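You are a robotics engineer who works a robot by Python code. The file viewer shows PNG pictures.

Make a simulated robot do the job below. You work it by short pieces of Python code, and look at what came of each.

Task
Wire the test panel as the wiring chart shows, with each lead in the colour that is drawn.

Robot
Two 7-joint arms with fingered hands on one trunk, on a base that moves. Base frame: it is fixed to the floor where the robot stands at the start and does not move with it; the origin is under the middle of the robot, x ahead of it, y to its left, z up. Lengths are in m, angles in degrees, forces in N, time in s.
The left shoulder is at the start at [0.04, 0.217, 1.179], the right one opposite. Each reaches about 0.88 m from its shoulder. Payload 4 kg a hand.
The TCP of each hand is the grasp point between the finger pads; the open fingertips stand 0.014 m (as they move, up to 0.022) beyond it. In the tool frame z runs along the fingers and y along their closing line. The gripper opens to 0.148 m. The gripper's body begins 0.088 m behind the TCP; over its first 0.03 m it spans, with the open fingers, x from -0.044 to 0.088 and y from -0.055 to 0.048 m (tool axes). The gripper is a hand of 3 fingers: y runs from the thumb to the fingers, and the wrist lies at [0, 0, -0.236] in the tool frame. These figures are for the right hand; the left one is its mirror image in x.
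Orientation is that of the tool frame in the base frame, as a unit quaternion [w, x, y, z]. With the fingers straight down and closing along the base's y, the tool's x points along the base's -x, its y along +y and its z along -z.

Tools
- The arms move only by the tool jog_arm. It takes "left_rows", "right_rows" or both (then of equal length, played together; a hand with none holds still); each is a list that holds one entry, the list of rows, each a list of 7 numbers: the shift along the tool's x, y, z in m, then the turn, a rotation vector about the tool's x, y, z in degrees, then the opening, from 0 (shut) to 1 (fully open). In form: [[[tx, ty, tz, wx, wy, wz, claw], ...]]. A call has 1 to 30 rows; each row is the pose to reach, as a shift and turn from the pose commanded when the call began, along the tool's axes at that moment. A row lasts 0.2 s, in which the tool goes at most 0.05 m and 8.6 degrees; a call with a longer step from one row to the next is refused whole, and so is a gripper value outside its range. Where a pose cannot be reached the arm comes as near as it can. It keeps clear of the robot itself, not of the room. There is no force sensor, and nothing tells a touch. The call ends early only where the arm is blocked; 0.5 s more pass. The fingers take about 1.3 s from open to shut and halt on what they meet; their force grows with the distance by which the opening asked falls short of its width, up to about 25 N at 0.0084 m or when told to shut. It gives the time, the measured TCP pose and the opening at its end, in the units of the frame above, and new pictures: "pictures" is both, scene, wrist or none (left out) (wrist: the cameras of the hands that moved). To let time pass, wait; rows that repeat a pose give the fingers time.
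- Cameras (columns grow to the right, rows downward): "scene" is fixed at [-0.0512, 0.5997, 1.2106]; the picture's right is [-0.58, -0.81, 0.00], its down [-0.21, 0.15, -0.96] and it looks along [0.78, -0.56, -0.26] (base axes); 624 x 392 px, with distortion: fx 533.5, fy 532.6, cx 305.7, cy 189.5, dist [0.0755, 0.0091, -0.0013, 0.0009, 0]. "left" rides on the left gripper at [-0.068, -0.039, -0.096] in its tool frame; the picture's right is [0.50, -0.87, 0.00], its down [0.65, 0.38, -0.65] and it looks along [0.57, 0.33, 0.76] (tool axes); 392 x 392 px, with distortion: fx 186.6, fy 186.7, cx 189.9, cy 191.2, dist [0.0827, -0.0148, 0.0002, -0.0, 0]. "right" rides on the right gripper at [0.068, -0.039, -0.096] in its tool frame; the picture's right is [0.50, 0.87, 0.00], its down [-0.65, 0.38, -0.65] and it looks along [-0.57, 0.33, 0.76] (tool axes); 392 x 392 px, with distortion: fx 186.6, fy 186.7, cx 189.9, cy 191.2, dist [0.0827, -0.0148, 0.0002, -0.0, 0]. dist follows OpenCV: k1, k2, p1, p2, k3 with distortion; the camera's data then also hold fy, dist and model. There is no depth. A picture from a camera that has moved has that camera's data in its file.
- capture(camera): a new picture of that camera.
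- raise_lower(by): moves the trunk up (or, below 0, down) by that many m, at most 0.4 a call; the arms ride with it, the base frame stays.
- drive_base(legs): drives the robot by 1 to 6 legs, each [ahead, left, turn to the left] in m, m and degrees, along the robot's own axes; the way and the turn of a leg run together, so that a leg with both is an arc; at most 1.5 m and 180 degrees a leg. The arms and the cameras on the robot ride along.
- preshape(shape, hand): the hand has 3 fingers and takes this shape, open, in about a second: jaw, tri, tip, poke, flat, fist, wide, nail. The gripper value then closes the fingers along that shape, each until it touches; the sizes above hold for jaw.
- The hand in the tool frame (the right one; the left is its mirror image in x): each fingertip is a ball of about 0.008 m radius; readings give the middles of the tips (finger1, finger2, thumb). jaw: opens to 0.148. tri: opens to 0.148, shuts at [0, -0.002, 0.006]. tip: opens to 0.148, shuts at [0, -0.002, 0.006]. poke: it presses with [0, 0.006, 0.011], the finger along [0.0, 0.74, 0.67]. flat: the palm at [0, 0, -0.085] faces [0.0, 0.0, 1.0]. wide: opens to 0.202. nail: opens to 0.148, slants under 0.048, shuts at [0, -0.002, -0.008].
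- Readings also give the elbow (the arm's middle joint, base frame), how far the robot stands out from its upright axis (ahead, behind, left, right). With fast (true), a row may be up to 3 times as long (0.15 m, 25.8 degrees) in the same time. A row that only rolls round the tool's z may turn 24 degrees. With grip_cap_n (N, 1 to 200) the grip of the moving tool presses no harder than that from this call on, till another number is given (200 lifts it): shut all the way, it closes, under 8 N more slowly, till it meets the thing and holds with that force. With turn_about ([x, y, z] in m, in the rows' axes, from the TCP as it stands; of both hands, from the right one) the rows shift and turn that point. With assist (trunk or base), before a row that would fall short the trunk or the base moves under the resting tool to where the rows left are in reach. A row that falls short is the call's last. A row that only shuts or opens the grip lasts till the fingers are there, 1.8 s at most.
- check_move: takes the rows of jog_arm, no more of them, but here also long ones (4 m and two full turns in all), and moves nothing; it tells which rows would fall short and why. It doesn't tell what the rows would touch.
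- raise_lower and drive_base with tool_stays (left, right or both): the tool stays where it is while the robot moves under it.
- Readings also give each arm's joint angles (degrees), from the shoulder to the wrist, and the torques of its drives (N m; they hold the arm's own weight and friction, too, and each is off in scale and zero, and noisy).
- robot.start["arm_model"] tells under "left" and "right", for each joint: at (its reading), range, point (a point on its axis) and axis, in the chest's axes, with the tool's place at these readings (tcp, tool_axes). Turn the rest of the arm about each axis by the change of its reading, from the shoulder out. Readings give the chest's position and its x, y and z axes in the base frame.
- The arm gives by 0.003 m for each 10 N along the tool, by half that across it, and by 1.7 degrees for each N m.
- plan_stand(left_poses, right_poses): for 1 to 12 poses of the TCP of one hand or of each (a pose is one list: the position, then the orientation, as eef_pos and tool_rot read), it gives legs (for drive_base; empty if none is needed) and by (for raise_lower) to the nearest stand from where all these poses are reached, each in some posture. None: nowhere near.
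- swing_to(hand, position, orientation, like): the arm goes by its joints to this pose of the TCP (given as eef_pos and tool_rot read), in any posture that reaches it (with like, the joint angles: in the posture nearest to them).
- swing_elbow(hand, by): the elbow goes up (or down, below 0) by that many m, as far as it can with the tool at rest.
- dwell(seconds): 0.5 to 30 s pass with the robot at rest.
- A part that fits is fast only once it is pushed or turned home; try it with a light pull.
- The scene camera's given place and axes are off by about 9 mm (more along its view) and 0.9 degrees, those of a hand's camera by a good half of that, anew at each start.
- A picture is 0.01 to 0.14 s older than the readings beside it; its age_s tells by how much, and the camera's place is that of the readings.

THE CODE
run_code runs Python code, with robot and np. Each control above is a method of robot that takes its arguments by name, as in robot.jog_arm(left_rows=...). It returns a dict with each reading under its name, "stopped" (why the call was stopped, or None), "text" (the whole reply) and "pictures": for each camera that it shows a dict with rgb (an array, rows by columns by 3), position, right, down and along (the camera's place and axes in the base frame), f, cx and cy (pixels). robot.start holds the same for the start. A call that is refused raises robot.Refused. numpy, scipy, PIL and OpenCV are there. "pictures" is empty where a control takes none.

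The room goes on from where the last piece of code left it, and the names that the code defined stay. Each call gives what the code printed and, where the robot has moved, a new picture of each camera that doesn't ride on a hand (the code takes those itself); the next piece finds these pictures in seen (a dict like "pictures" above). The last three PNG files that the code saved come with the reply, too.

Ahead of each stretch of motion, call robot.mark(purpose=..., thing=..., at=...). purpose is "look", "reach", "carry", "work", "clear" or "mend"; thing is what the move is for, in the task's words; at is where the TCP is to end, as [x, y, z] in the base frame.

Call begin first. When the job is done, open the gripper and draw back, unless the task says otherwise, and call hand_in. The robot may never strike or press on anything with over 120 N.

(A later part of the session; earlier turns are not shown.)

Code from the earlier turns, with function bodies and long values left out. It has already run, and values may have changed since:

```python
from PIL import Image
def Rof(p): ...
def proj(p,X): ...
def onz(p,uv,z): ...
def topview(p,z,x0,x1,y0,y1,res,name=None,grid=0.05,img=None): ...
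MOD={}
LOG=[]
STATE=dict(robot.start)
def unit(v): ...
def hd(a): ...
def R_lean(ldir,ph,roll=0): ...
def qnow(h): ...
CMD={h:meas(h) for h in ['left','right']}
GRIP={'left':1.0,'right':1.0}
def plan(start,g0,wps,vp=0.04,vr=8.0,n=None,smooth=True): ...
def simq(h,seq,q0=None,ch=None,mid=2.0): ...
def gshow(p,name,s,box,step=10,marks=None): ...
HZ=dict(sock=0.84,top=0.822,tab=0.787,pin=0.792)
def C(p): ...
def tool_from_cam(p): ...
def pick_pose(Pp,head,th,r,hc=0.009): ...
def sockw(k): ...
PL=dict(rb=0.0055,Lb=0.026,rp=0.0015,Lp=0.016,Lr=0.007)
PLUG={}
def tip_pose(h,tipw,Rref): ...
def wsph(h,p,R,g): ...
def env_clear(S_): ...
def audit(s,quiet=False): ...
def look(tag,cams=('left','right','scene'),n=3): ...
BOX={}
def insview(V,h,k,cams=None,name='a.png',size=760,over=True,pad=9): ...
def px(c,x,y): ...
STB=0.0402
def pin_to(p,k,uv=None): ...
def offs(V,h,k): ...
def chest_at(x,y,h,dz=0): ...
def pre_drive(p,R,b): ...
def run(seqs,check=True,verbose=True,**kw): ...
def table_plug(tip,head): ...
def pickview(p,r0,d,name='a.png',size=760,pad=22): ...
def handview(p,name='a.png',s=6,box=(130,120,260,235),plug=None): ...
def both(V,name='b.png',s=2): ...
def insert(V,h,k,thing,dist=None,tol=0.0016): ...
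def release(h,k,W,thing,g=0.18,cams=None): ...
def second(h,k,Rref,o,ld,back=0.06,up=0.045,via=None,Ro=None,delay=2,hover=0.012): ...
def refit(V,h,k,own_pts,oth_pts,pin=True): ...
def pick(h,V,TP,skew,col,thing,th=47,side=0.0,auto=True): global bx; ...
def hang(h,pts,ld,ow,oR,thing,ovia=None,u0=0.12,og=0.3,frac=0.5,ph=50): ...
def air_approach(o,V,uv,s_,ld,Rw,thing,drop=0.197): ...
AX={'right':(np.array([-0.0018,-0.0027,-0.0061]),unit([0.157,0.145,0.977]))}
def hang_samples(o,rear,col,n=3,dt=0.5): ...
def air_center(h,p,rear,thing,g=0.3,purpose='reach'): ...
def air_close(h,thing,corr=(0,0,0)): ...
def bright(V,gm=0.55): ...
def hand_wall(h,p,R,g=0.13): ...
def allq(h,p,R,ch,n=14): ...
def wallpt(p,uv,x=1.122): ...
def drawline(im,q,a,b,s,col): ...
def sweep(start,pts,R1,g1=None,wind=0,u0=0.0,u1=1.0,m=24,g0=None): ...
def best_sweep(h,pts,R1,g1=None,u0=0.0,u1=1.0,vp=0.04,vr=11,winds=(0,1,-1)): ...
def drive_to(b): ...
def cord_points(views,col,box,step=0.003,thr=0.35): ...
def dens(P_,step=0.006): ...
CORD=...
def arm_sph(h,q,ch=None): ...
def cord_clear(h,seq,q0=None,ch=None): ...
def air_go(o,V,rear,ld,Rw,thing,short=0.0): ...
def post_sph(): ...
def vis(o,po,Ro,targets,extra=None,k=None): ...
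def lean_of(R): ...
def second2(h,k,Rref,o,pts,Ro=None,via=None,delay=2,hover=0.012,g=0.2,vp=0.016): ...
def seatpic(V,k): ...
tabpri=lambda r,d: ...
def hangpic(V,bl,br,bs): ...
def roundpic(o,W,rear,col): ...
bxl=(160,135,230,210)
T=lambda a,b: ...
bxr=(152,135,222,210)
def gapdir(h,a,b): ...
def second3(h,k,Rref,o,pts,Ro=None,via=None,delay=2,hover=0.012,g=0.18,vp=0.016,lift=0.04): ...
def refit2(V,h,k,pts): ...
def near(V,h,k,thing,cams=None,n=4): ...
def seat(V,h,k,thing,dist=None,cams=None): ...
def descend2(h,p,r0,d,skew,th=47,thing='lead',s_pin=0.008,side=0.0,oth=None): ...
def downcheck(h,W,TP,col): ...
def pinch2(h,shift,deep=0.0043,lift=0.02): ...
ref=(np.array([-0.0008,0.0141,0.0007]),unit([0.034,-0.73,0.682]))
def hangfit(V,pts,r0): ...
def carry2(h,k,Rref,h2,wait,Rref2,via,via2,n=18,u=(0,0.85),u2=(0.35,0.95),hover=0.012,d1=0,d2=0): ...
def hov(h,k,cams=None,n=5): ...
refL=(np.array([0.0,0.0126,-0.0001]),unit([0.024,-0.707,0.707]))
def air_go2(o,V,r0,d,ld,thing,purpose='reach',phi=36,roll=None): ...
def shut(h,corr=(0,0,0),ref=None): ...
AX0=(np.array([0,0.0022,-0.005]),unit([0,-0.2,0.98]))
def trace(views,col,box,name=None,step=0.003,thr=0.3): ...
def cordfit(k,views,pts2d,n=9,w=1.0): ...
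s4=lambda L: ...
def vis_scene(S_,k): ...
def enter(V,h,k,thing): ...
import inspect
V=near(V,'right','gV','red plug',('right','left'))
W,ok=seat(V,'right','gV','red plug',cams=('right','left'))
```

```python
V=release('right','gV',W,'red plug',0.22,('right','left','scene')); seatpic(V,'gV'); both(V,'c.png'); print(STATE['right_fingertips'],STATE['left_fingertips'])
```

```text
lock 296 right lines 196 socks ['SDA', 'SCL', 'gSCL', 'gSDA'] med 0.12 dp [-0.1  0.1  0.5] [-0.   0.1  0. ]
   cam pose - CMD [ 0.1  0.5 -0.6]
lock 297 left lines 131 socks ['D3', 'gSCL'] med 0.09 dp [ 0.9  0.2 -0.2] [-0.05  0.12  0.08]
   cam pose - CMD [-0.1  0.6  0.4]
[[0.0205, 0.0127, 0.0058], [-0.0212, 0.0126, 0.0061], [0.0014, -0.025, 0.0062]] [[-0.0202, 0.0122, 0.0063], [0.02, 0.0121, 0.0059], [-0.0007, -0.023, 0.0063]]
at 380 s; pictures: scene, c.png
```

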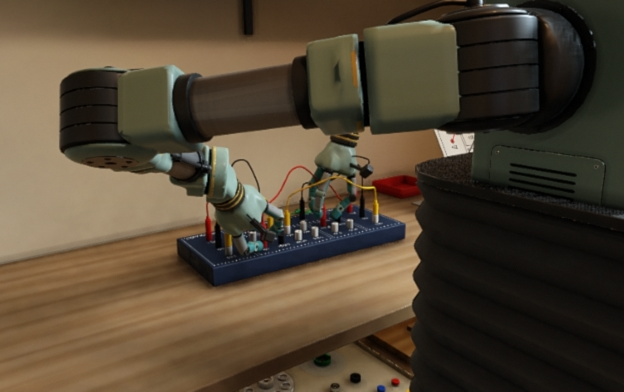

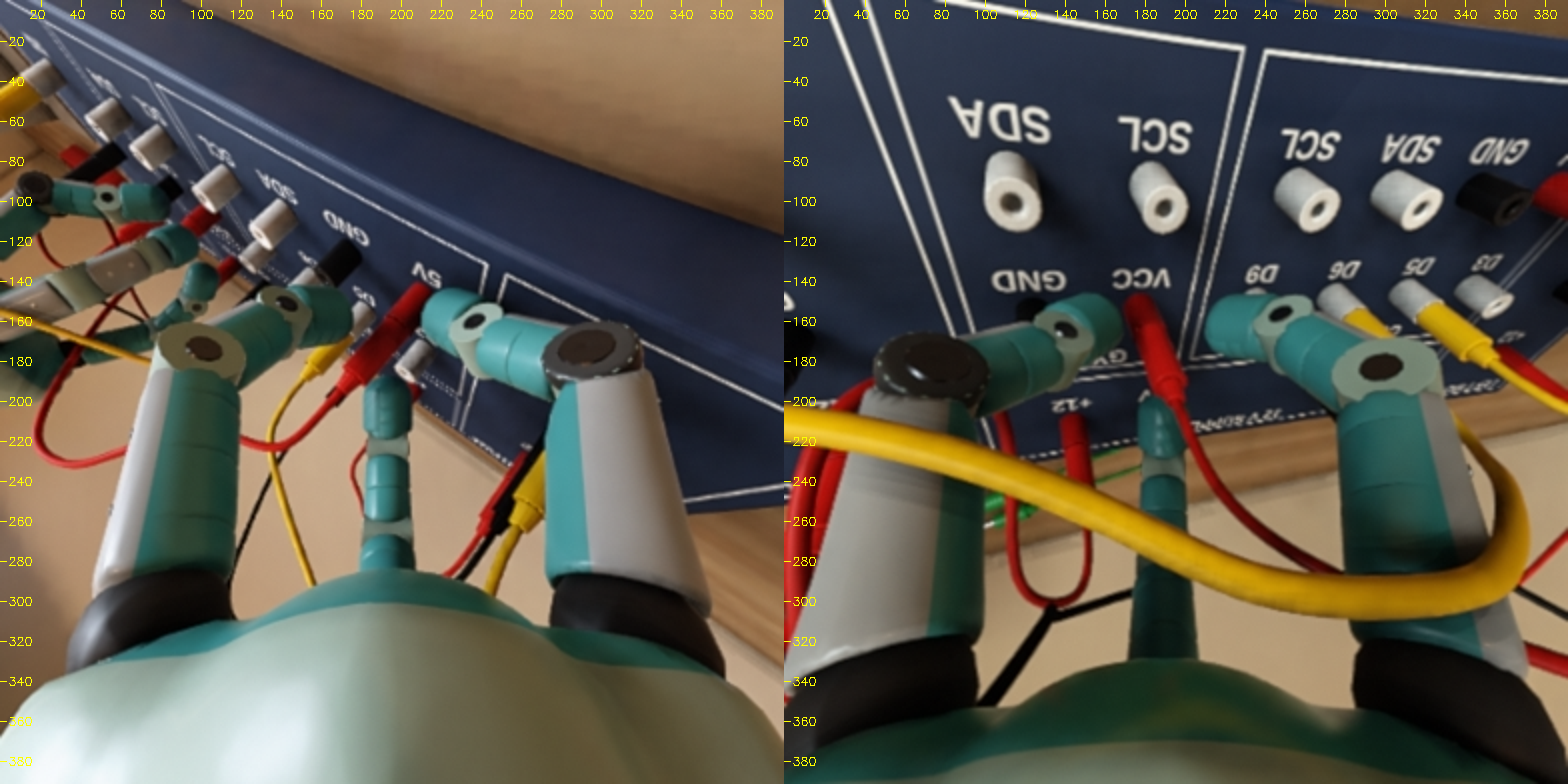

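```python
P=np.array([0.6,-0.48,0.805])
for p in LOG[-150:]:
    q=C(p); c=(P-q['position'])@Rof(q)
    if c[2]>0.02:
        uv=proj(q,P)[0]
        if 0<uv[0]<p['rgb'].shape[1] and 0<uv[1]<392 and p['cam']!='scene': print(p['id'],p['cam'],p.get('tag'),uv.round(0),round(np.linalg.norm(c),2))
```

```text
162 left prepick [143. 223.] 0.56
165 left lift [143. 223.] 0.56
167 left hang5 [143. 223.] 0.56
170 left hang5 [143. 223.] 0.56
173 left round [121. 232.] 0.46
174 left airshut [120. 233.] 0.46
175 left hov [ 92. 312.] 0.68
177 left hang6 [123. 224.] 0.73
180 left hang6 [123. 224.] 0.73
184 left round [123. 224.] 0.73
187 left airshut [123. 224.] 0.73
190 left hov [116. 312.] 0.78
191 left hang7 [241. 190.] 0.84
194 left hang7 [241. 190.] 0.84
199 left round [241. 190.] 0.84
202 left round [241. 190.] 0.84
204 left airshut [241. 190.] 0.84
207 left hov [180. 308.] 0.83
209 left near [181. 307.] 0.83
212 left push [181. 307.] 0.83
214 left rel [180. 307.] 0.83
216 left rel [180. 307.] 0.83
218 left rel [180. 307.] 0.83
219 left hov [181. 313.] 0.78
221 right hov [236. 378.] 0.3
222 left near [182. 313.] 0.78
224 left in [182. 315.] 0.78
225 left push [182. 318.] 0.78
227 left rel [182. 319.] 0.78
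229 right prepick [236. 378.] 0.3
232 left hang8 [206. 191.] 0.63
235 left hang8 [206. 191.] 0.63
238 left round [198. 194.] 0.49
239 left airshut [198. 194.] 0.49
243 left hov [208. 259.] 0.65
246 left near [208. 259.] 0.65
249 left push [209. 258.] 0.65
251 left rel [208. 258.] 0.65
252 left hov [183. 277.] 0.67
255 left near [185. 280.] 0.66
257 left in [185. 282.] 0.66
258 left push [185. 286.] 0.66
260 left rel [186. 286.] 0.66
267 left hangchk [182. 129.] 0.81
284 left push [17.  9.] 0.64
292 left near [10.  2.] 0.64
at 380 s; pictures: none, as the robot has not moved
```

```python
byid={p['id']:p for p in LOG}
print([ (p['id'],p['cam'],p.get('tag')) for p in LOG[-75:]])
ims=[]
for i in (221,229,238):
    ims.append(topview(C(byid[i]),0.805,0.48,0.80,-0.62,-0.15,0.0008))
Image.fromarray(np.hstack(ims)).save('a.png')
Image.fromarray(np.hstack([np.array(Image.fromarray(byid[i]['rgb']).resize((600,600),Image.BICUBIC)) for i in (221,229,238)])).save('b.png')
```

```text
[(224, 'left', 'in'), (225, 'left', 'push'), (226, 'scene', 'push'), (227, 'left', 'rel'), (228, 'scene', 'rel'), (229, 'right', 'prepick'), (230, 'right', 'down'), (231, 'right', 'shut'), (232, 'left', 'hang8'), (233, 'right', 'hang8'), (234, 'scene', 'hang8'), (235, 'left', 'hang8'), (236, 'right', 'hang8'), (237, 'scene', 'hang8'), (238, 'left', 'round'), (239, 'left', 'airshut'), (240, 'right', 'airshut'), (241, 'scene', 'airshut'), (242, 'right', 'hov'), (243, 'left', 'hov'), (244, 'scene', 'hov'), (245, 'right', 'near'), (246, 'left', 'near'), (247, 'right', 'in'), (248, 'right', 'push'), (249, 'left', 'push'), (250, 'right', 'rel'), (251, 'left', 'rel'), (252, 'left', 'hov'), (253, 'right', 'hov'), (254, 'scene', 'hov'), (255, 'left', 'near'), (256, 'scene', 'near'), (257, 'left', 'in'), (258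, 'left', 'push'), (259, 'scene', 'push'), (260, 'left', 'rel'), (261, 'scene', 'rel'), (262, 'scene', 'predrive'), (263, 'right', 'predrive'), (264, 'left', 'prepick'), (265, 'left', 'down'), (266, 'left', 'shut'), (267, 'left', 'hangchk'), (268, 'left', 'hang9'), (269, 'right', 'hang9'), (270, 'scene', 'hang9'), (271, 'left', 'hang9'), (272, 'right', 'hang9'), (273, 'scene', 'hang9'), (274, 'right', 'round'), (275, 'left', 'airshut'), (276, 'right', 'airshut'), (277, 'scene', 'airshut'), (278, 'left', 'hov'), (279, 'scene', 'hov'), (280, 'right', 'hov'), (281, 'left', 'near'), (282, 'right', 'near'), (283, 'left', 'in'), (284, 'left', 'push'), (285, 'right', 'push'), (286, 'left', 'rel'), (287, 'right', 'rel'), (288, 'right', 'hov'), (289, 'left', 'hov'), (290, 'scene', 'hov'), (291, 'right', 'near'), (292, 'left', 'near'), (293, 'right', 'in'), (294, 'right', 'push'), (295, 'left', 'push'), (296, 'right', 'rel'), (297, 'left', 'rel'), (298, 'scene', 'rel')]
at 380 s; pictures: a.png, b.png
```

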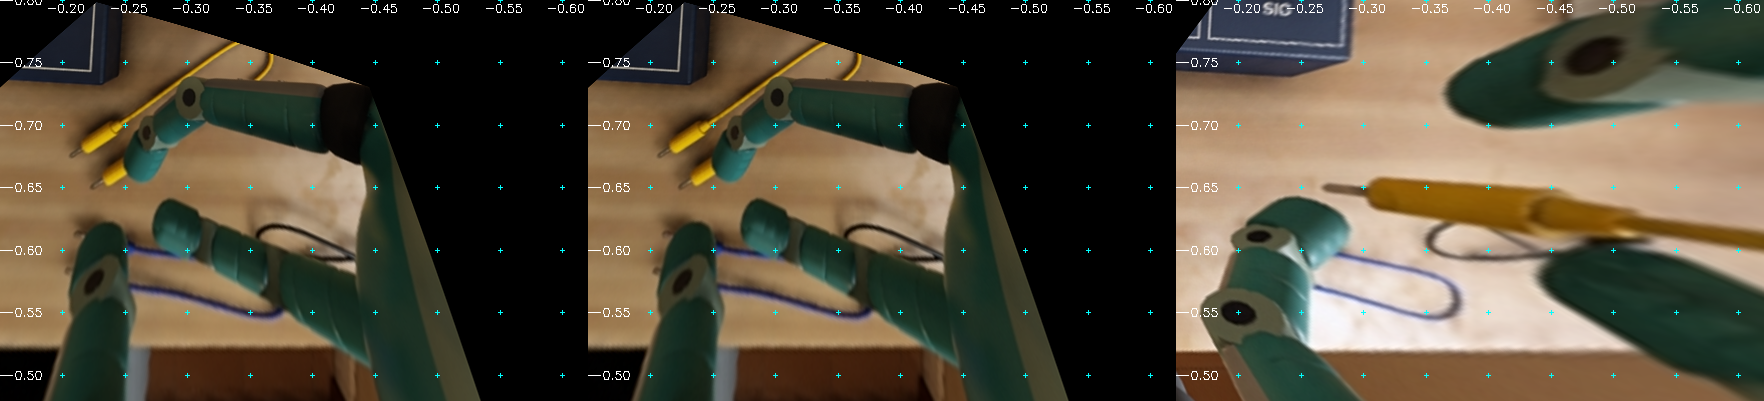

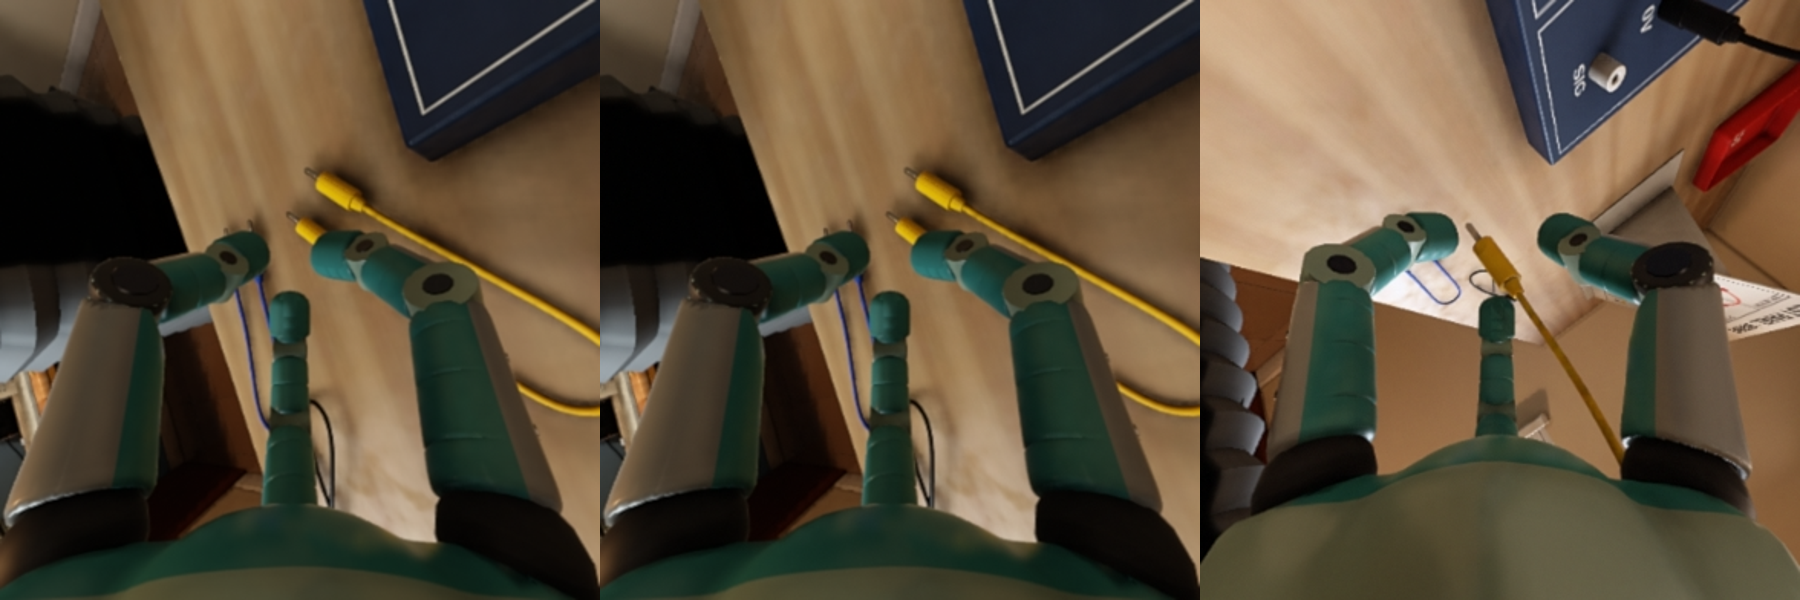

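```python
ims=[];im2=[]
for i in (232,243,267):
    ims.append(topview(C(byid[i]),0.805,0.48,0.80,-0.65,-0.15,0.0009))
    uv=proj(C(byid[i]),[0.6,-0.46,0.805])[0].astype(int); im2.append(gshow(byid[i],None,6,(uv[0]-50,uv[1]-50,uv[0]+50,uv[1]+50)))
Image.fromarray(np.hstack(ims)).save('a.png'); Image.fromarray(np.hstack(im2)).save('b.png')
```

```text
at 380 s; pictures: a.png, b.png
```

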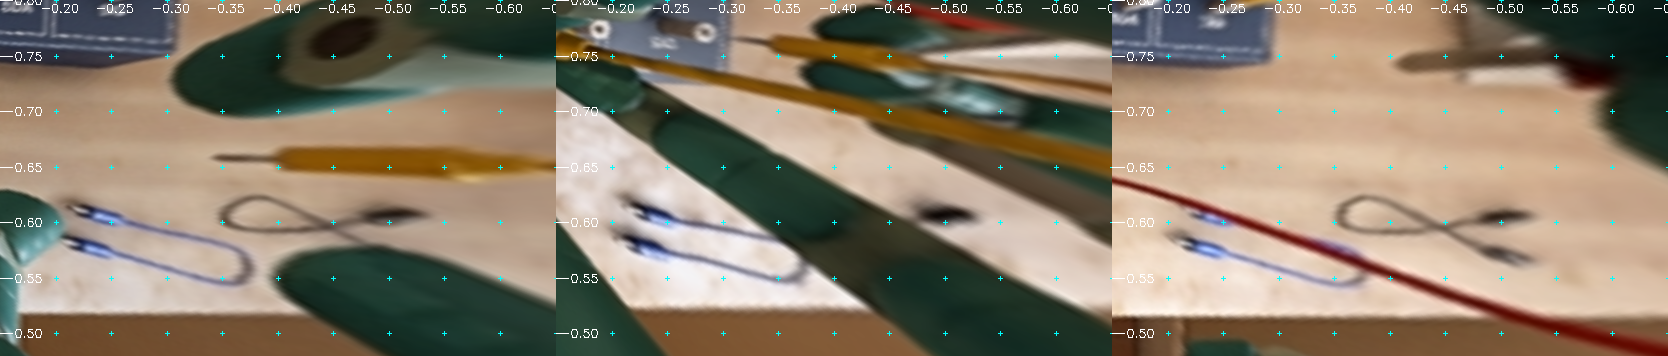

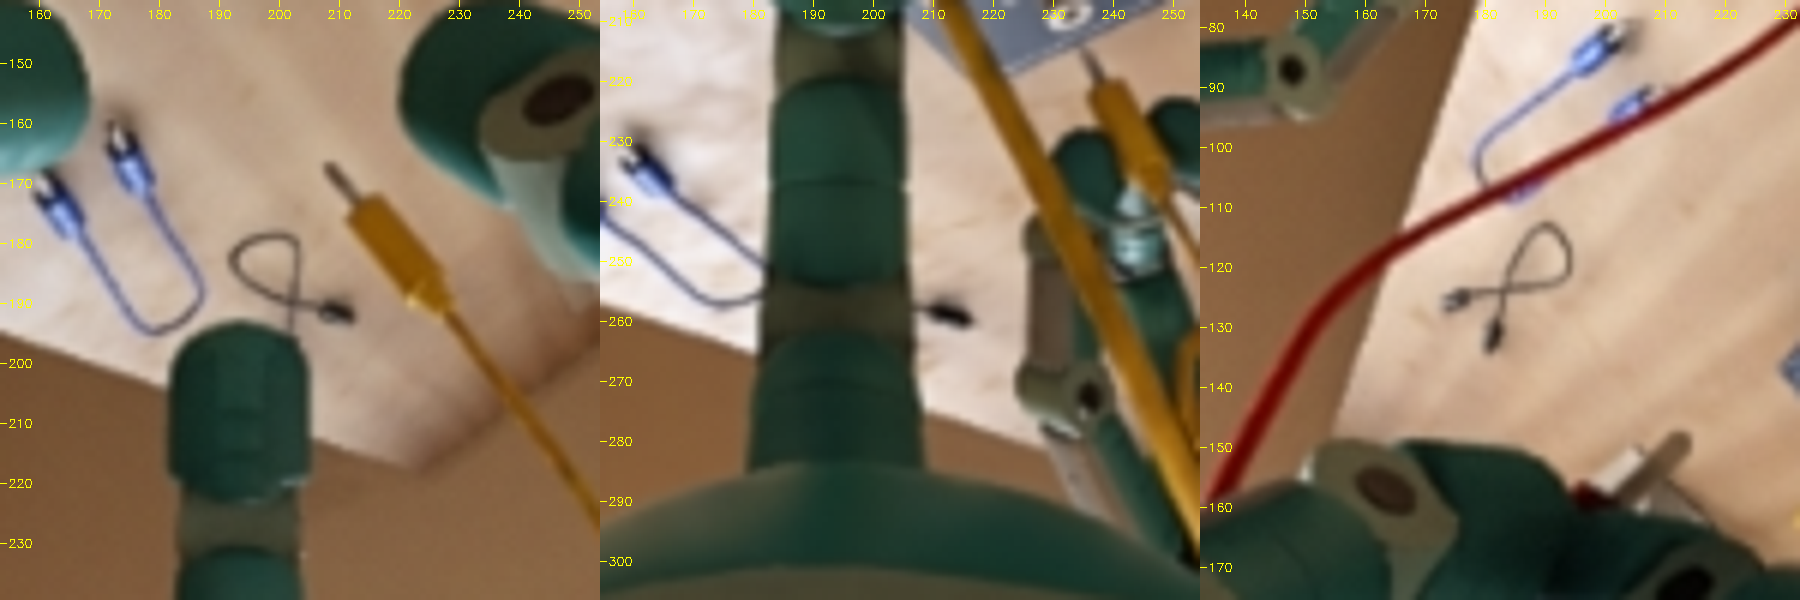

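```python
print(PLUG['left'],refL,ref,AX0,AX)
print(list(CORD))
sv=dict(PLUG)
def endclear(h,k,plug,Rref,g=0.0,dz=-0.018):
    PLUG[h]=plug; p,R=tip_pose(h,sockw(k)+[0,0,dz],Rref); PLUG[h]=sv[h]; return p,R,env_clear(wsph(h,p,R,g))
for ld in (100,110,120,130,140,150,160):
    p,R,e=endclear('left','GND',refL,R_lean(ld,45)); e2=env_clear(wsph('left',p,R,0.2))
    print('left tilt GND',ld,e,e2,allq('left',p,R,chest_at(0.22,-0.05,0),6))
```

```text
(array([0.0007, 0.0138, 0.0015]), array([-0.0318, -0.7408,  0.671 ])) (array([ 0.    ,  0.0126, -0.0001]), array([ 0.024 , -0.7069,  0.7069])) (array([-0.0008,  0.0141,  0.0007]), array([ 0.034 , -0.7303,  0.6823])) (array([ 0.    ,  0.0022, -0.005 ]), array([ 0.    , -0.2   ,  0.9798])) {'right': (array([-0.0018, -0.0027, -0.0061]), array([0.157 , 0.145 , 0.9769])), 'left': (array([ 0.0018, -0.0027, -0.0061]), array([-0.157 ,  0.145 ,  0.9769]))}
['redL', 'blkL', 'redR', 'blkR', 'yelL', 'yelR']
left tilt GND 100 {'tab': 0.0493, 'wall': 0.2696, '5V': -0.0072} {'tab': 0.0423, 'wall': 0.2647, '5V': -0.0064} [array([  59.,   37.,  -62.,   81., -102.,   74.,  109.]), array([  46.,   27.,  -34.,   81., -128.,   97.,  100.])]
left tilt GND 110 {'tab': 0.0493, 'wall': 0.2753, 'GND': -0.0012} {'tab': 0.0423, 'wall': 0.2703, '5V': 0.0001} [array([  51.,   37.,  -51.,   89., -117.,   75.,  125.]), array([ 69.,  43., -83.,  89., -92.,  50., 131.]), array([  38.,   21.,  -20.,   89., -147.,  105.,  106.])]
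left tilt GND 120 {'tab': 0.0493, 'wall': 0.2819, 'GND': -0.0012} {'tab': 0.0423, 'wall': 0.2769, 'panel': 0.003} [array([ 103.,   33., -142.,   97.,    1.,    5.,   93.]), array([  68.,   44.,  -83.,   97., -109.,   46.,  156.]), array([  99.,   36., -134.,   97.,  -57.,    8.,  145.])]
left tilt GND 130 {'tab': 0.0493, 'wall': 0.2892, 'GND': -0.0012} {'tab': 0.0423, 'wall': 0.2845, 'panel': 0.003} [array([  99.,   37., -132.,  103., -142.,   14., -125.]), array([  42.,   35.,  -44.,  103., -142.,   75.,  156.]), array([ 104.,   32., -143.,  103.,    3.,  -10.,  107.]), array([  84.,   44., -108.,  104., -125.,   30., -162.])]
left tilt GND 140 {'tab': 0.0493, 'wall': 0.2971, '5V': -0.0028} {'tab': 0.0423, 'wall': 0.2893, '5V': 0.0016} [array([  35.,   29.,  -35.,  109., -160.,   86.,  161.]), array([  77.,   44.,  -99.,  109., -147.,   44., -146.]), array([  95.,   38., -127.,  109., -158.,   30., -113.])]
left tilt GND 150 {'tab': 0.0493, 'wall': 0.302, '5V': -0.0042} {'tab': 0.0423, 'wall': 0.2945, '5V': -0.0033} []
left tilt GND 160 {'tab': 0.0493, 'wall': 0.3064, '5V': -0.0039} {'tab': 0.0423, 'wall': 0.3, '5V': -0.0081} []
at 380 s; pictures: none, as the robot has not moved
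```

```python
for i in (263,264,267,268,269,274):
    p=byid[i]; st=p['state']; x,y,h=st['robot x, y, heading']; print(i,p['tag'],(x,y,h))
    for hh in ('left','right'):
        ks=[k for k in st if k.startswith(hh) and ('eef_pos' in k or 'tool_rot' in k or 'joint angles' in k)]
        pos=np.array(st[ks[0]]) ; print('   ',hh,[(k[len(hh)+1:],np.round(st[k],3).tolist()) for k in ks])
TP=table_plug((0.608,-0.53),-86)
pg,Rg=pick_pose(TP[0]+0.008*TP[1],-86,47,0.0178,0.009)
for b in ((0.2156,-0.046,-35),(0.2156,-0.046,-45),(0.2156,-0.15,-30),(0.2156,-0.15,-40),(0.2156,-0.25,-25)):
    print(b,allq('left',pg,Rg,chest_at(*b),8))
print(qnow('left'),qnow('right'),MOD['left']['rg'])
```

```text
263 predrive (0.225, -0.0785, 0.0)
    left [('eef_pos', [0.684, 0.406, 0.879]), ('tool_rot', [-0.012, 0.033, 0.923, -0.384]), ('joint angles', [79.1, 61.8, -106.0, 42.8, -70.4, 111.6, -159.0])]
    right [('eef_pos', [0.68, -0.094, 0.966]), ('tool_rot', [-0.022, -0.065, 0.943, 0.325]), ('joint angles', [99.6, 35.2, -109.8, 107.4, -74.5, 49.1, 125.6])]
264 prepick (0.2269, 0.3067, -44.6)
    left [('eef_pos', [0.889, 0.326, 0.878]), ('tool_rot', [-0.157, 0.38, 0.841, -0.352]), ('joint angles', [79.0, 61.8, -106.0, 42.7, -70.4, 111.6, -159.0])]
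    right [('eef_pos', [0.536, -0.026, 0.966]), ('tool_rot', [0.103, 0.298, 0.898, 0.308]), ('joint angles', [99.7, 35.1, -109.8, 107.4, -74.5, 49.0, 125.7])]
267 hangchk (0.2269, 0.3066, -44.6)
    left [('eef_pos', [0.699, 0.106, 1.13]), ('tool_rot', [0.382, 0.895, -0.213, -0.09]), ('joint angles', [111.3, 64.6, -97.1, 111.4, -73.9, 66.2, 131.8])]
    right [('eef_pos', [0.535, -0.026, 0.966]), ('tool_rot', [0.103, 0.299, 0.897, 0.308]), ('joint angles', [99.5, 35.1, -109.8, 107.3, -74.6, 48.9, 125.7])]
268 hang9 (0.2156, -0.0459, -0.1)
    left [('eef_pos', [0.699, 0.149, 1.13]), ('tool_rot', [0.387, 0.909, 0.143, 0.061]), ('joint angles', [111.3, 64.6, -97.1, 111.4, -73.9, 66.3, 131.8])]
    right [('eef_pos', [0.676, -0.058, 0.966]), ('tool_rot', [-0.023, -0.067, 0.943, 0.325]), ('joint angles', [99.5, 35.0, -109.9, 107.4, -74.6, 48.8, 125.8])]
269 hang9 (0.2156, -0.0459, -0.1)
    left [('eef_pos', [0.699, 0.149, 1.13]), ('tool_rot', [0.387, 0.909, 0.143, 0.061]), ('joint angles', [111.3, 64.6, -97.1, 111.4, -73.9, 66.3, 131.8])]
    right [('eef_pos', [0.676, -0.058, 0.966]), ('tool_rot', [-0.023, -0.067, 0.943, 0.325]), ('joint angles', [99.5, 35.0, -109.9, 107.4, -74.6, 48.8, 125.8])]
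274 round (0.2156, -0.0459, -0.1)
    left [('eef_pos', [0.699, 0.149, 1.13]), ('tool_rot', [0.387, 0.909, 0.143, 0.061]), ('joint angles', [111.4, 64.5, -97.1, 111.5, -74.0, 66.2, 132.0])]
    right [('eef_pos', [0.679, 0.096, 0.926]), ('tool_rot', [-0.015, -0.068, 0.95, 0.305]), ('joint angles', [96.2, 10.4, -111.3, 94.3, -81.2, 41.3, 143.7])]
(0.2156, -0.046, -35) [array([  58.,    8.,  -80.,   82., -156.,   55.,   13.])]
(0.2156, -0.046, -45) [array([  68.,   21.,  -96.,   92., -160.,   49.,   40.])]
(0.2156, -0.15, -30) [array([  57.,   19.,  -84.,  101., -159.,   57.,   17.])]
(0.2156, -0.15, -40) []
(0.2156, -0.25, -25) [array([  41.,   25.,  -66.,  114., -160.,   69.,   -4.]), array([  97.,   10., -143.,  113.,   -1.,  -38.,  -52.]), array([  61.,   28.,  -92.,  114., -160.,   53.,   23.])]
[  82.    48.5 -107.7   99.1  -96.5   23.   160.2] [  97.1   15.1 -121.9   71.5  -80.9   56.2  149.1] [[ -66.  170.]
 [ -23.  147.]
 [-147.  147.]
 [   2.  144.]
 [-164.  164.]
 [-164.  164.]
 [-172.  172.]]
at 380 s; pictures: none, as the robot has not moved
```

```python
for k,v in CORD.items(): print(k,v[np.argmax(v[:,2])].round(3),v[0].round(3),v[-1].round(3))
B1=(0.2156,-0.046,-45)
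TP=table_plug((0.608,-0.53),-86)
pg,Rg=pick_pose(TP[0]+0.008*TP[1],-86-10,47,0.0178,0.009)
ppre=pg-0.035*TP[1]+[0,0,0.045]
pL,RL=pre_drive(ppre+[-0.03,0.05,0.17],Rg,B1); print(pL,lean_of(RL),CMD['left'][0],CMD['right'][0])
p0,R0=CMD['left']; a1=p0+0.018*hd(lean_of(R0))+[0,0,0.016]
L=np.array([a1,a1+0.06*hd(lean_of(R0)+10)+[0,0,0.055],[0.71,0.10,1.01],pL])
wl=best_sweep('left',list(L),RL,0.15,0.3,1.0)
p0,R0=CMD['right']; RR=R_lean(278,36,0)
wr=best_sweep('right',[p0+0.004*hd(lean_of(R0))+[0,0,0.04],p0+[-0.01,-0.015,0.11],[0.76,-0.16,1.03],[0.60,-0.27,1.01]],RR,0.3,0.35,1.0)
s={'left':plan(CMD['left'],GRIP['left'],wl,vp=0.022,vr=11),'right':plan(CMD['right'],GRIP['right'],wr,vp=0.02,vr=11)}
audit(s)
for h in s: cord_clear(h,s[h]); print(len(s[h]))
Q,_=simq('left',s['left']); print(Q[::3].round(0))
# the part after the turn
ch=chest_at(*B1); st=(ppre+[-0.03,0.05,0.17],Rg); s2=plan(st,0.15,[(ppre,Rg,0.15),(pg,Rg,0.1)]); Q2,w=simq('left',s2,Q[-1],ch); print(Q2[-1].round(0),w)
```

```text
redL [0.978 0.155 0.95 ] [0.912 0.071 0.89 ] [0.902 0.155 0.896]
blkL [0.884 0.087 1.004] [0.854 0.158 0.89 ] [0.91  0.031 0.894]
redR [ 0.812 -0.143  0.966] [ 0.901 -0.119  0.89 ] [ 0.881 -0.201  0.892]
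blkR [ 0.856 -0.142  0.993] [ 0.903 -0.079  0.89 ] [ 0.833 -0.198  0.894]
yelL [0.86  0.164 0.974] [0.806 0.161 0.89 ] [0.842 0.046 0.896]
yelR [ 0.82  -0.089  0.962] [0.84  0.005 0.89 ] [ 0.785 -0.194  0.899]
[ 0.7278 -0.0536  1.0347] 128.9 [0.7941 0.0962 0.8719] [ 0.8347 -0.0858  0.8769]
left roll 173 ik 0.0
right roll -33 ik 0.0
rows 23 hand-hand 0.125 at 0 tcp sep max 0.269
  left env (0.0044, '5V', 0) ik 0.0 [  90.   34.  -89.  122. -139.   64.   30.]
  right env (0.0072, 'gV', 0) ik 0.0 [ 83.  71. -79. 119. -86.  85. 101.]
left cords {'redL': (0.072, 0, 6), 'blkL': (0.029, 0, 6), 'redR': (0.124, 22, 18), 'blkR': (0.141, 22, 18), 'yelL': (0.009, 1, 6), 'yelR': (0.09, 0, 9)}
23
right cords {'redL': (0.153, 0, 3), 'blkL': (0.115, 0, 12), 'redR': (-0.011, 0, 27), 'blkR': (-0.007, 0, 27), 'yelL': (0.098, 0, 3), 'yelR': (-0.013, 0, 27)}
22
[[  79.   50. -102.   99.  -97.   27.  157.]
 [  74.   59.  -89.  107. -101.   39.  153.]
 [  72.   63.  -80.  115. -106.   47.  142.]
 [  72.   61.  -75.  122. -115.   54.  121.]
 [  75.   57.  -75.  126. -123.   60.   99.]
 [  79.   50.  -78.  126. -130.   63.   77.]
 [  85.   43.  -83.  125. -135.   64.   55.]
 [  90.   35.  -89.  123. -139.   64.   33.]]
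[  63.   23.  -86.   89. -144.   45.   13.] 0.003356628124809182
at 380 s; pictures: none, as the robot has not moved
```

```python
robot.mark(purpose='clear',thing='red lead',at=list(pL))
run(s)
V=look('predrive',('left','right','scene'),n=2)
Image.fromarray(np.hstack([gshow(bright(V)['left'],None,2,(0,0,392,392),step=20),gshow(V['scene'],None,4,(190,110,400,306))])).save('a.png')
```

```text
left t 385.8 pos [ 0.7281 -0.0536  1.033 ] err mm [ 0.3 -0.  -1.7] deg [ 0.2 -0.3  0.2] gap 0.0226 
   q [116.3, 28.4, -122.4, 123.4, -141.9, 37.1, 63.6] tips [[-0.0159, 0.0098, 0.0059], [0.0168, 0.0099, 0.0053], [-0.0002, -0.0201, 0.0058]]
right t 385.8 pos [ 0.5982 -0.2709  1.0094] err mm [-1.8 -0.9 -0.6] deg [ 0.2 -0.4 -0.2] gap 0.0437 
   q [115.6, 69.6, -119.0, 120.2, -73.4, 70.5, 99.9] tips [[0.0262, 0.0154, 0.0061], [-0.0263, 0.0147, 0.0057], [-0.0007, -0.03, 0.0054]]
lock 299 left lines 236 socks ['D9', 'SDA', 'SCL', 'gG', 'gSCL', 'gSDA'] med 0.18 dp [ 0.2 -0.5  0.3] [ 0.05 -0.   -0.03]
   cam pose - CMD [ 0.1 -0.2  0.1]
lock 300 right lines 19 socks ['D9', 'SDA', 'SCL', 'gSCL'] med 0.29 dp [-0.7  0.7 -0.1] [0.02 0.04 0.1 ]
   cam pose - CMD [-2.7 -1.2 -1. ]
at 386 s; pictures: scene, a.png
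```

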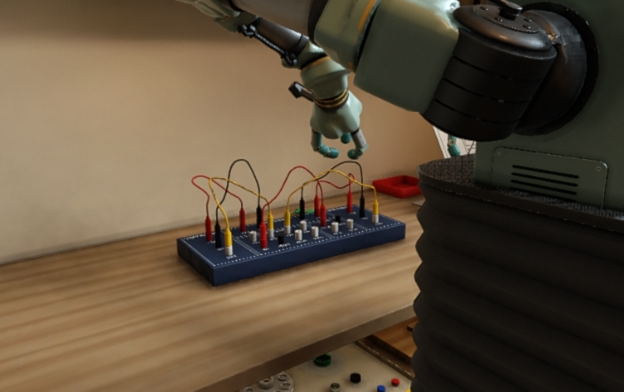

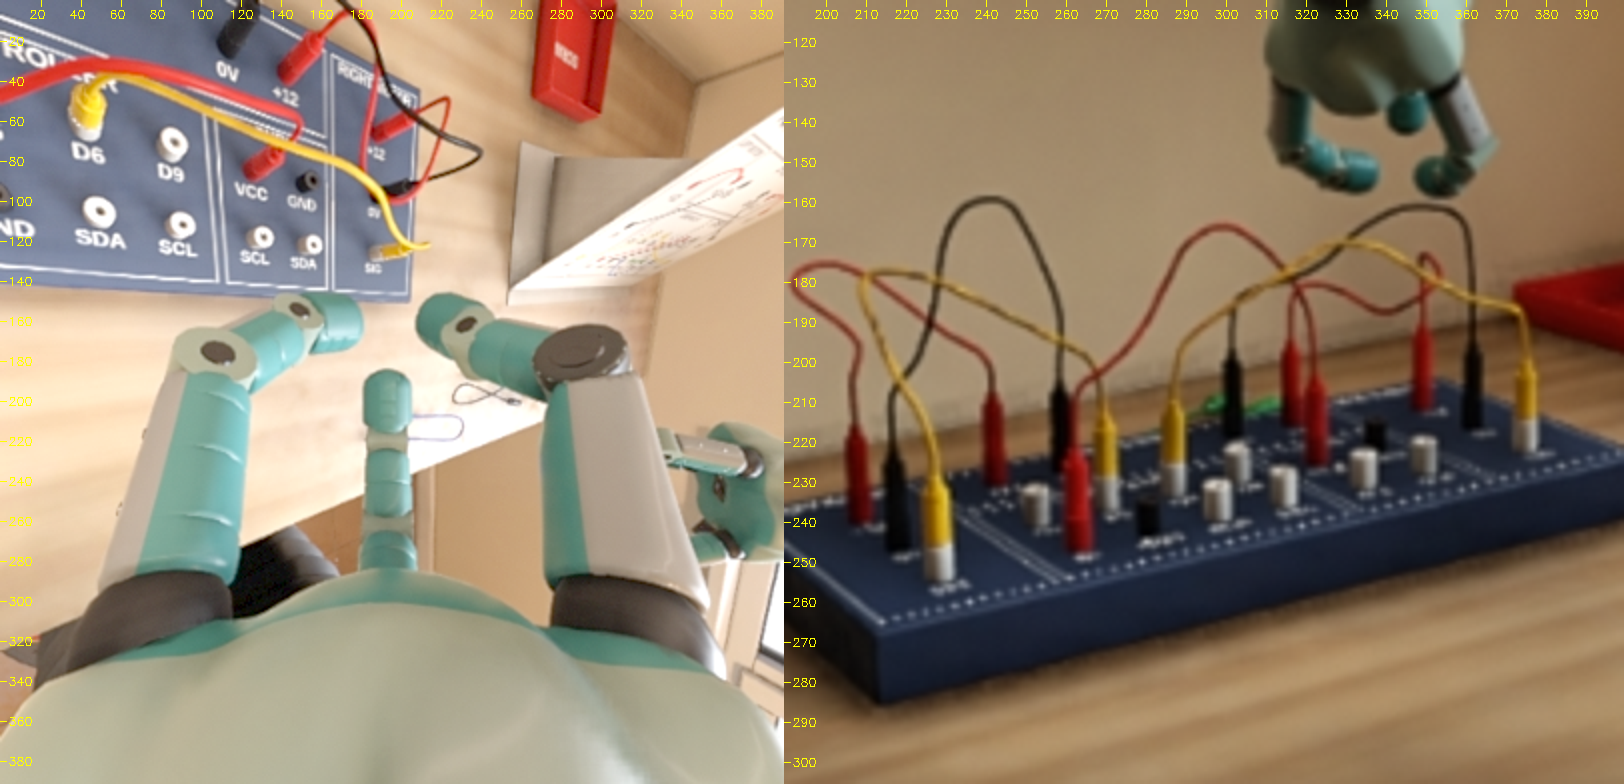

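```python
a,b=sockw('5V')+[0,0,0.036],sockw('gV')+[0,0,0.036]
u=np.linspace(0,1,9)[:,None]; CORD['redM']=dens(a+(b-a)*u+np.sin(np.pi*u)*[0,0,0.08])
sc=lambda L:[((x-784)/4+190,y/4+110) for x,y in L]; lf=lambda L:[(x/2,y/2) for x,y in L]
cordfit('redM',[C(V['scene']),C(V['left'])],[sc([(1080,385),(1115,360),(1150,320),(1180,265),(1222,226),(1265,248),(1297,290),(1312,330)]),lf([(5,95),(60,72),(110,65),(180,82),(250,108),(298,125)])])
cordfit('yelR',[C(V['scene']),C(V['left'])],[sc([(1180,350),(1230,305),(1290,270),(1340,242),(1400,262),(1460,295),(1520,310)]),lf([(100,80),(140,75),(220,115),(300,150),(360,175),(395,225),(425,243)])])
cordfit('redR',[C(V['scene']),C(V['left'])],[sc([(1292,310),(1305,288),(1350,295),(1385,310),(1420,295),(1440,270),(1425,257)]),lf([(345,18),(370,30),(370,90),(363,160),(375,195),(410,195),(435,150),(447,100)])])
topview(C(V['left']),0.805,0.50,0.70,-0.60,-0.30,0.0003,'a.png',grid=0.02)
uv=proj(C(V['left']),[0.59,-0.46,0.805])[0].astype(int); gshow(V['left'],'b.png',14,(uv[0]-30,uv[1]-25,uv[0]+30,uv[1]+25))
```

```text
redM [[0.8, 0.088, 0.893], [0.799, 0.08, 0.924], [0.798, 0.049, 0.943], [0.814, 0.025, 0.965], [0.817, -0.0, 0.985], [0.817, -0.034, 0.976], [0.827, -0.062, 0.955], [0.834, -0.083, 0.928], [0.835, -0.086, 0.894]] 18.8
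yelR [[0.84, 0.005, 0.89], [0.841, -0.005, 0.922], [0.827, -0.031, 0.941], [0.816, -0.057, 0.957], [0.808, -0.089, 0.968], [0.795, -0.12, 0.953], [0.786, -0.151, 0.934], [0.783, -0.185, 0.927], [0.785, -0.194, 0.899]] 16.2
redR [[0.901, -0.119, 0.89], [0.901, -0.128, 0.927], [0.862, -0.132, 0.924], [0.824, -0.128, 0.919], [0.8, -0.145, 0.927], [0.824, -0.165, 0.94], [0.856, -0.18, 0.94], [0.878, -0.198, 0.925], [0.881, -0.201, 0.892]] 36.6
at 386 s; pictures: a.png, b.png
```

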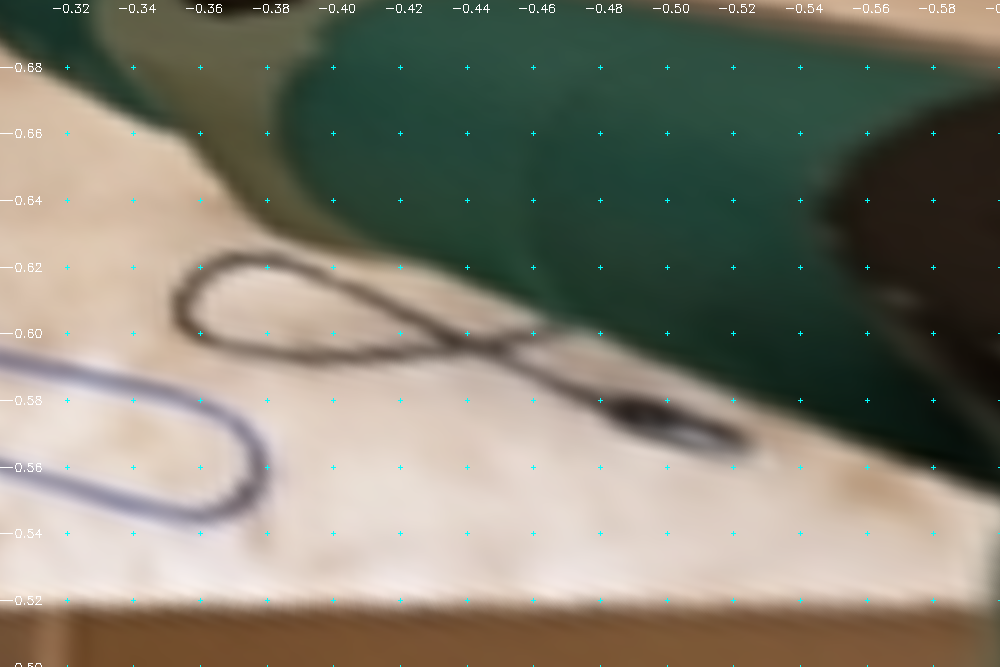

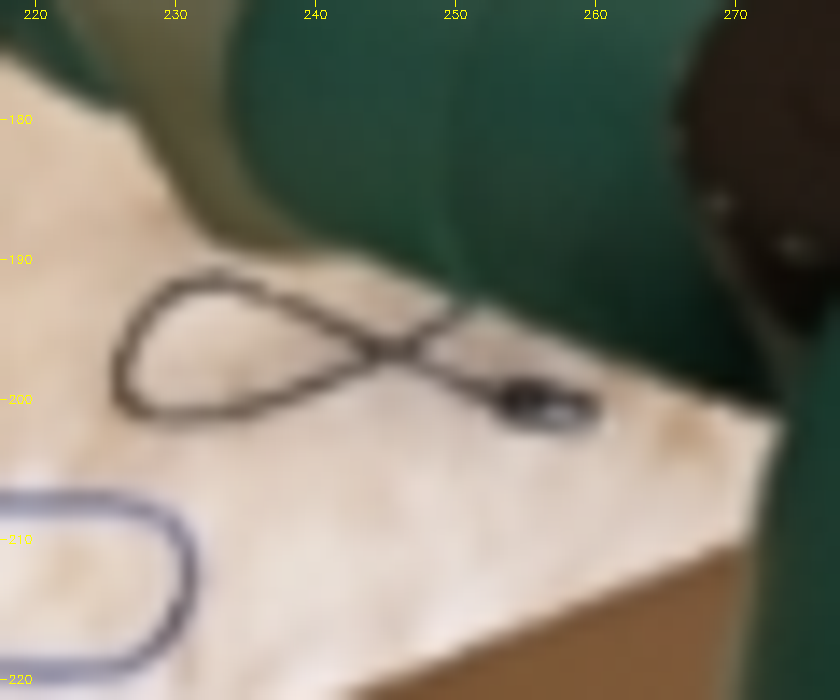

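```python
TP=(np.array([0.590,-0.492,HZ['pin']]),hd(-97))
pg,Rg=pick_pose(TP[0]+0.008*TP[1],-97,47,0.0178,0.009); ppre=pg-0.035*TP[1]+[0,0,0.045]
robot.mark(purpose='reach',thing='black lead',at=list(ppre))
drive_to(B1)
s={'left':plan(CMD['left'],GRIP['left'],[(ppre,Rg,0.15)],vp=0.03)}; audit(s); run(s)
V=look('prepick',('left',),n=3); pickview(bright(V,0.8)['left'],*TP,pad=40)
```

```text
drive 1 legs -> [0.2224, -0.043, -44.5] None
rows 8 hand-hand 0.185 at 0 tcp sep max 0.295
  left env (0.0458, 'tab', 7) ik 0.0 [  70.   26.  -92.  100. -147.   47.   23.]
left t 390.5 pos [ 0.5893 -0.4661  0.8647] err mm [-3.8  0.9  0. ] deg [-0.2  0.2  0.4] gap 0.0226 
   q [84.4, 23.5, -113.8, 101.4, -155.5, 35.1, 53.0] tips [[-0.0159, 0.0098, 0.0059], [0.0168, 0.0099, 0.0053], [-0.0002, -0.0201, 0.0058]]
lock 302 left lines 0 socks [] med None dp [0. 0. 0.] [0. 0. 0.]
   cam pose - CMD [-5.1  0.9  0.7]
6 (121, 83, 233, 195)
at 390 s; pictures: scene, a.png
```

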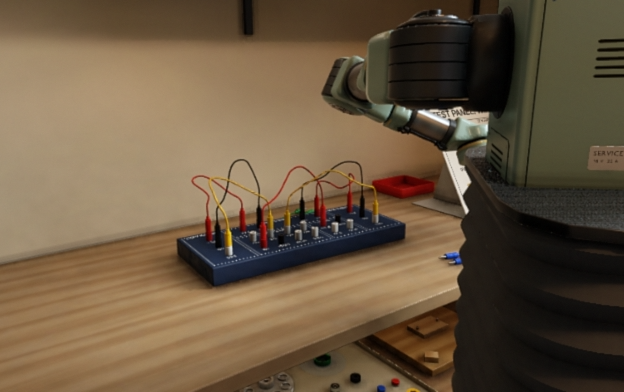

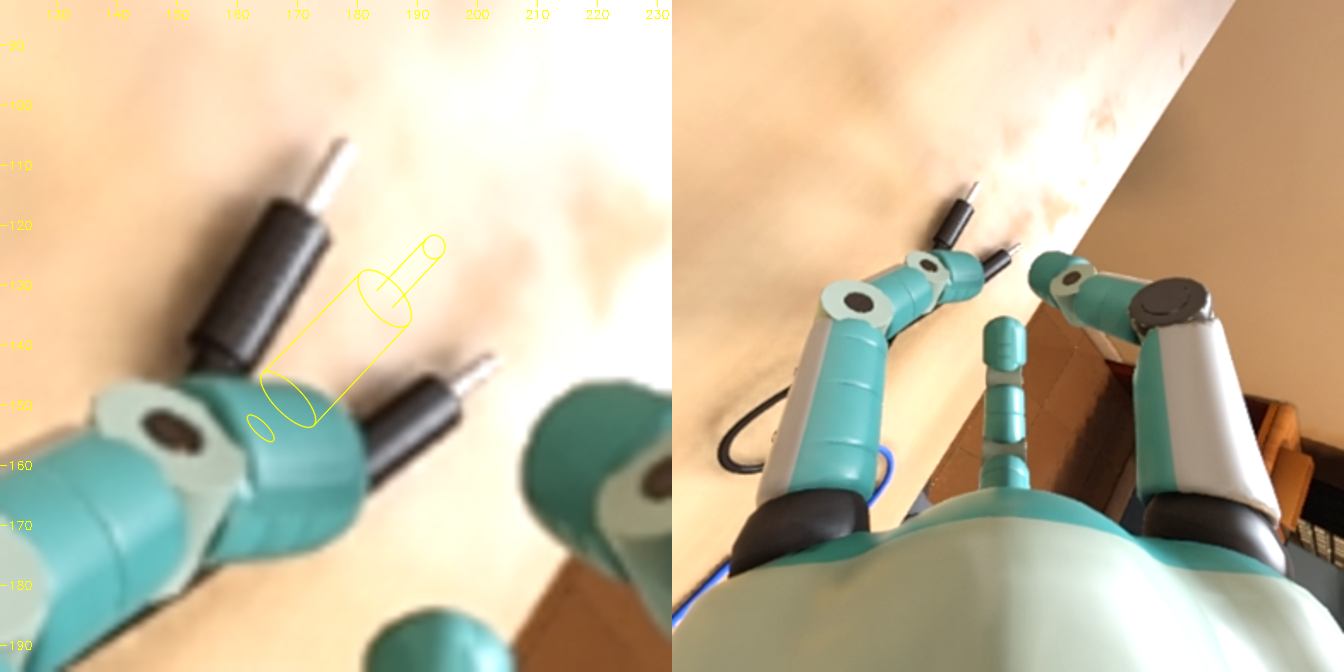

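```python
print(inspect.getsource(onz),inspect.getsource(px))
q=C(V['left'])
tA=onz(q,px('left',343,150),HZ['pin']); rA=onz(q,px('left',221,352),HZ['pin']); fA=onz(q,px('left',303,222),HZ['pin']); tB=onz(q,px('left',488,361),HZ['pin'])
tA,rA,fA,tB=[np.ravel(x) for x in (tA,rA,fA,tB)]
print(tA,rA,fA,tB,np.linalg.norm(tA-rA),STB,PL)
dA=unit(tA-rA); TP=(tA-STB*dA,dA); print(np.degrees(np.arctan2(dA[1],dA[0])))
pickview(V['left'],*TP,pad=16)
```

```text
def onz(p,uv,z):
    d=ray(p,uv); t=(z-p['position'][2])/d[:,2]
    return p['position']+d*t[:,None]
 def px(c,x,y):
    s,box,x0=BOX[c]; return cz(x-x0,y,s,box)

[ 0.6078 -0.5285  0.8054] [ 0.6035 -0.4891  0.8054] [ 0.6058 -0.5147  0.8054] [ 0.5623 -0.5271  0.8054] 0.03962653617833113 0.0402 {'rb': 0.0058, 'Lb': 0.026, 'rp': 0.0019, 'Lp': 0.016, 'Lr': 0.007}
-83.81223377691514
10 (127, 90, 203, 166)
at 390 s; pictures: a.png
```

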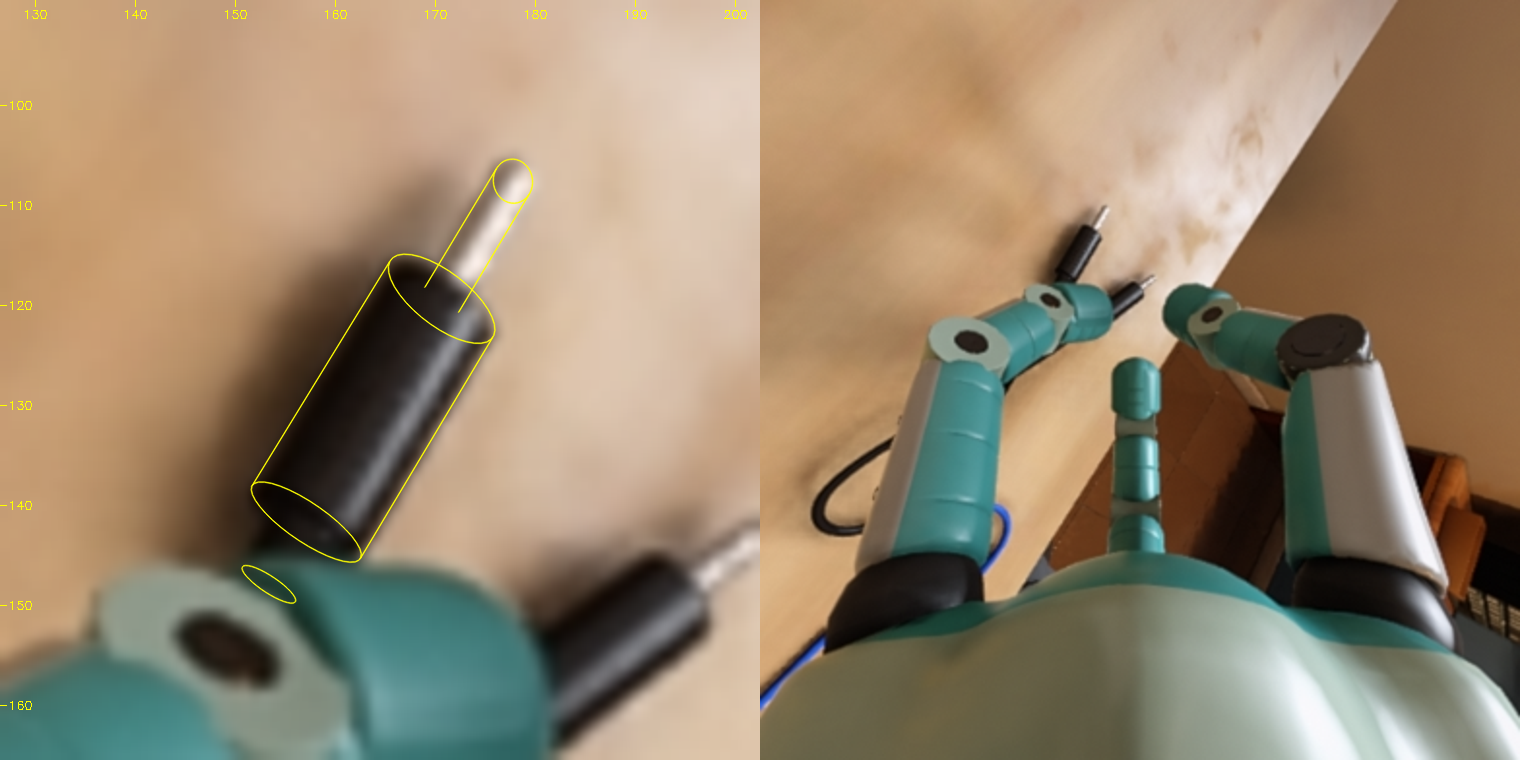

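```python
W=descend2('left',V['left'],TP[0],TP[1],-8,thing='black lead')
p=W['left']; t,R=tool_from_cam(p); print(t,CMD['left'][0])
im=handview(p,'a.png',6,plug=(R.T@(TP[0]-t),R.T@TP[1])); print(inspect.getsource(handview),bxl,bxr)
```

```text
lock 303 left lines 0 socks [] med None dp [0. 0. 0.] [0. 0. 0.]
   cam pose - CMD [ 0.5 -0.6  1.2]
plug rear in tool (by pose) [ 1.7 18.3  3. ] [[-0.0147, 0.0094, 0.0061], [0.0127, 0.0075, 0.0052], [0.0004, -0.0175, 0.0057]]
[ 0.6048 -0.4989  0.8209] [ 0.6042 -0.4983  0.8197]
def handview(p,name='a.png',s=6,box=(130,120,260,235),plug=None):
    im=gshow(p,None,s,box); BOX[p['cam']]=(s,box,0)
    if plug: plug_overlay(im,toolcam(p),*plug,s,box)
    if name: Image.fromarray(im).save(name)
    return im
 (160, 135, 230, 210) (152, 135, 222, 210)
at 393 s; pictures: scene, a.png
```

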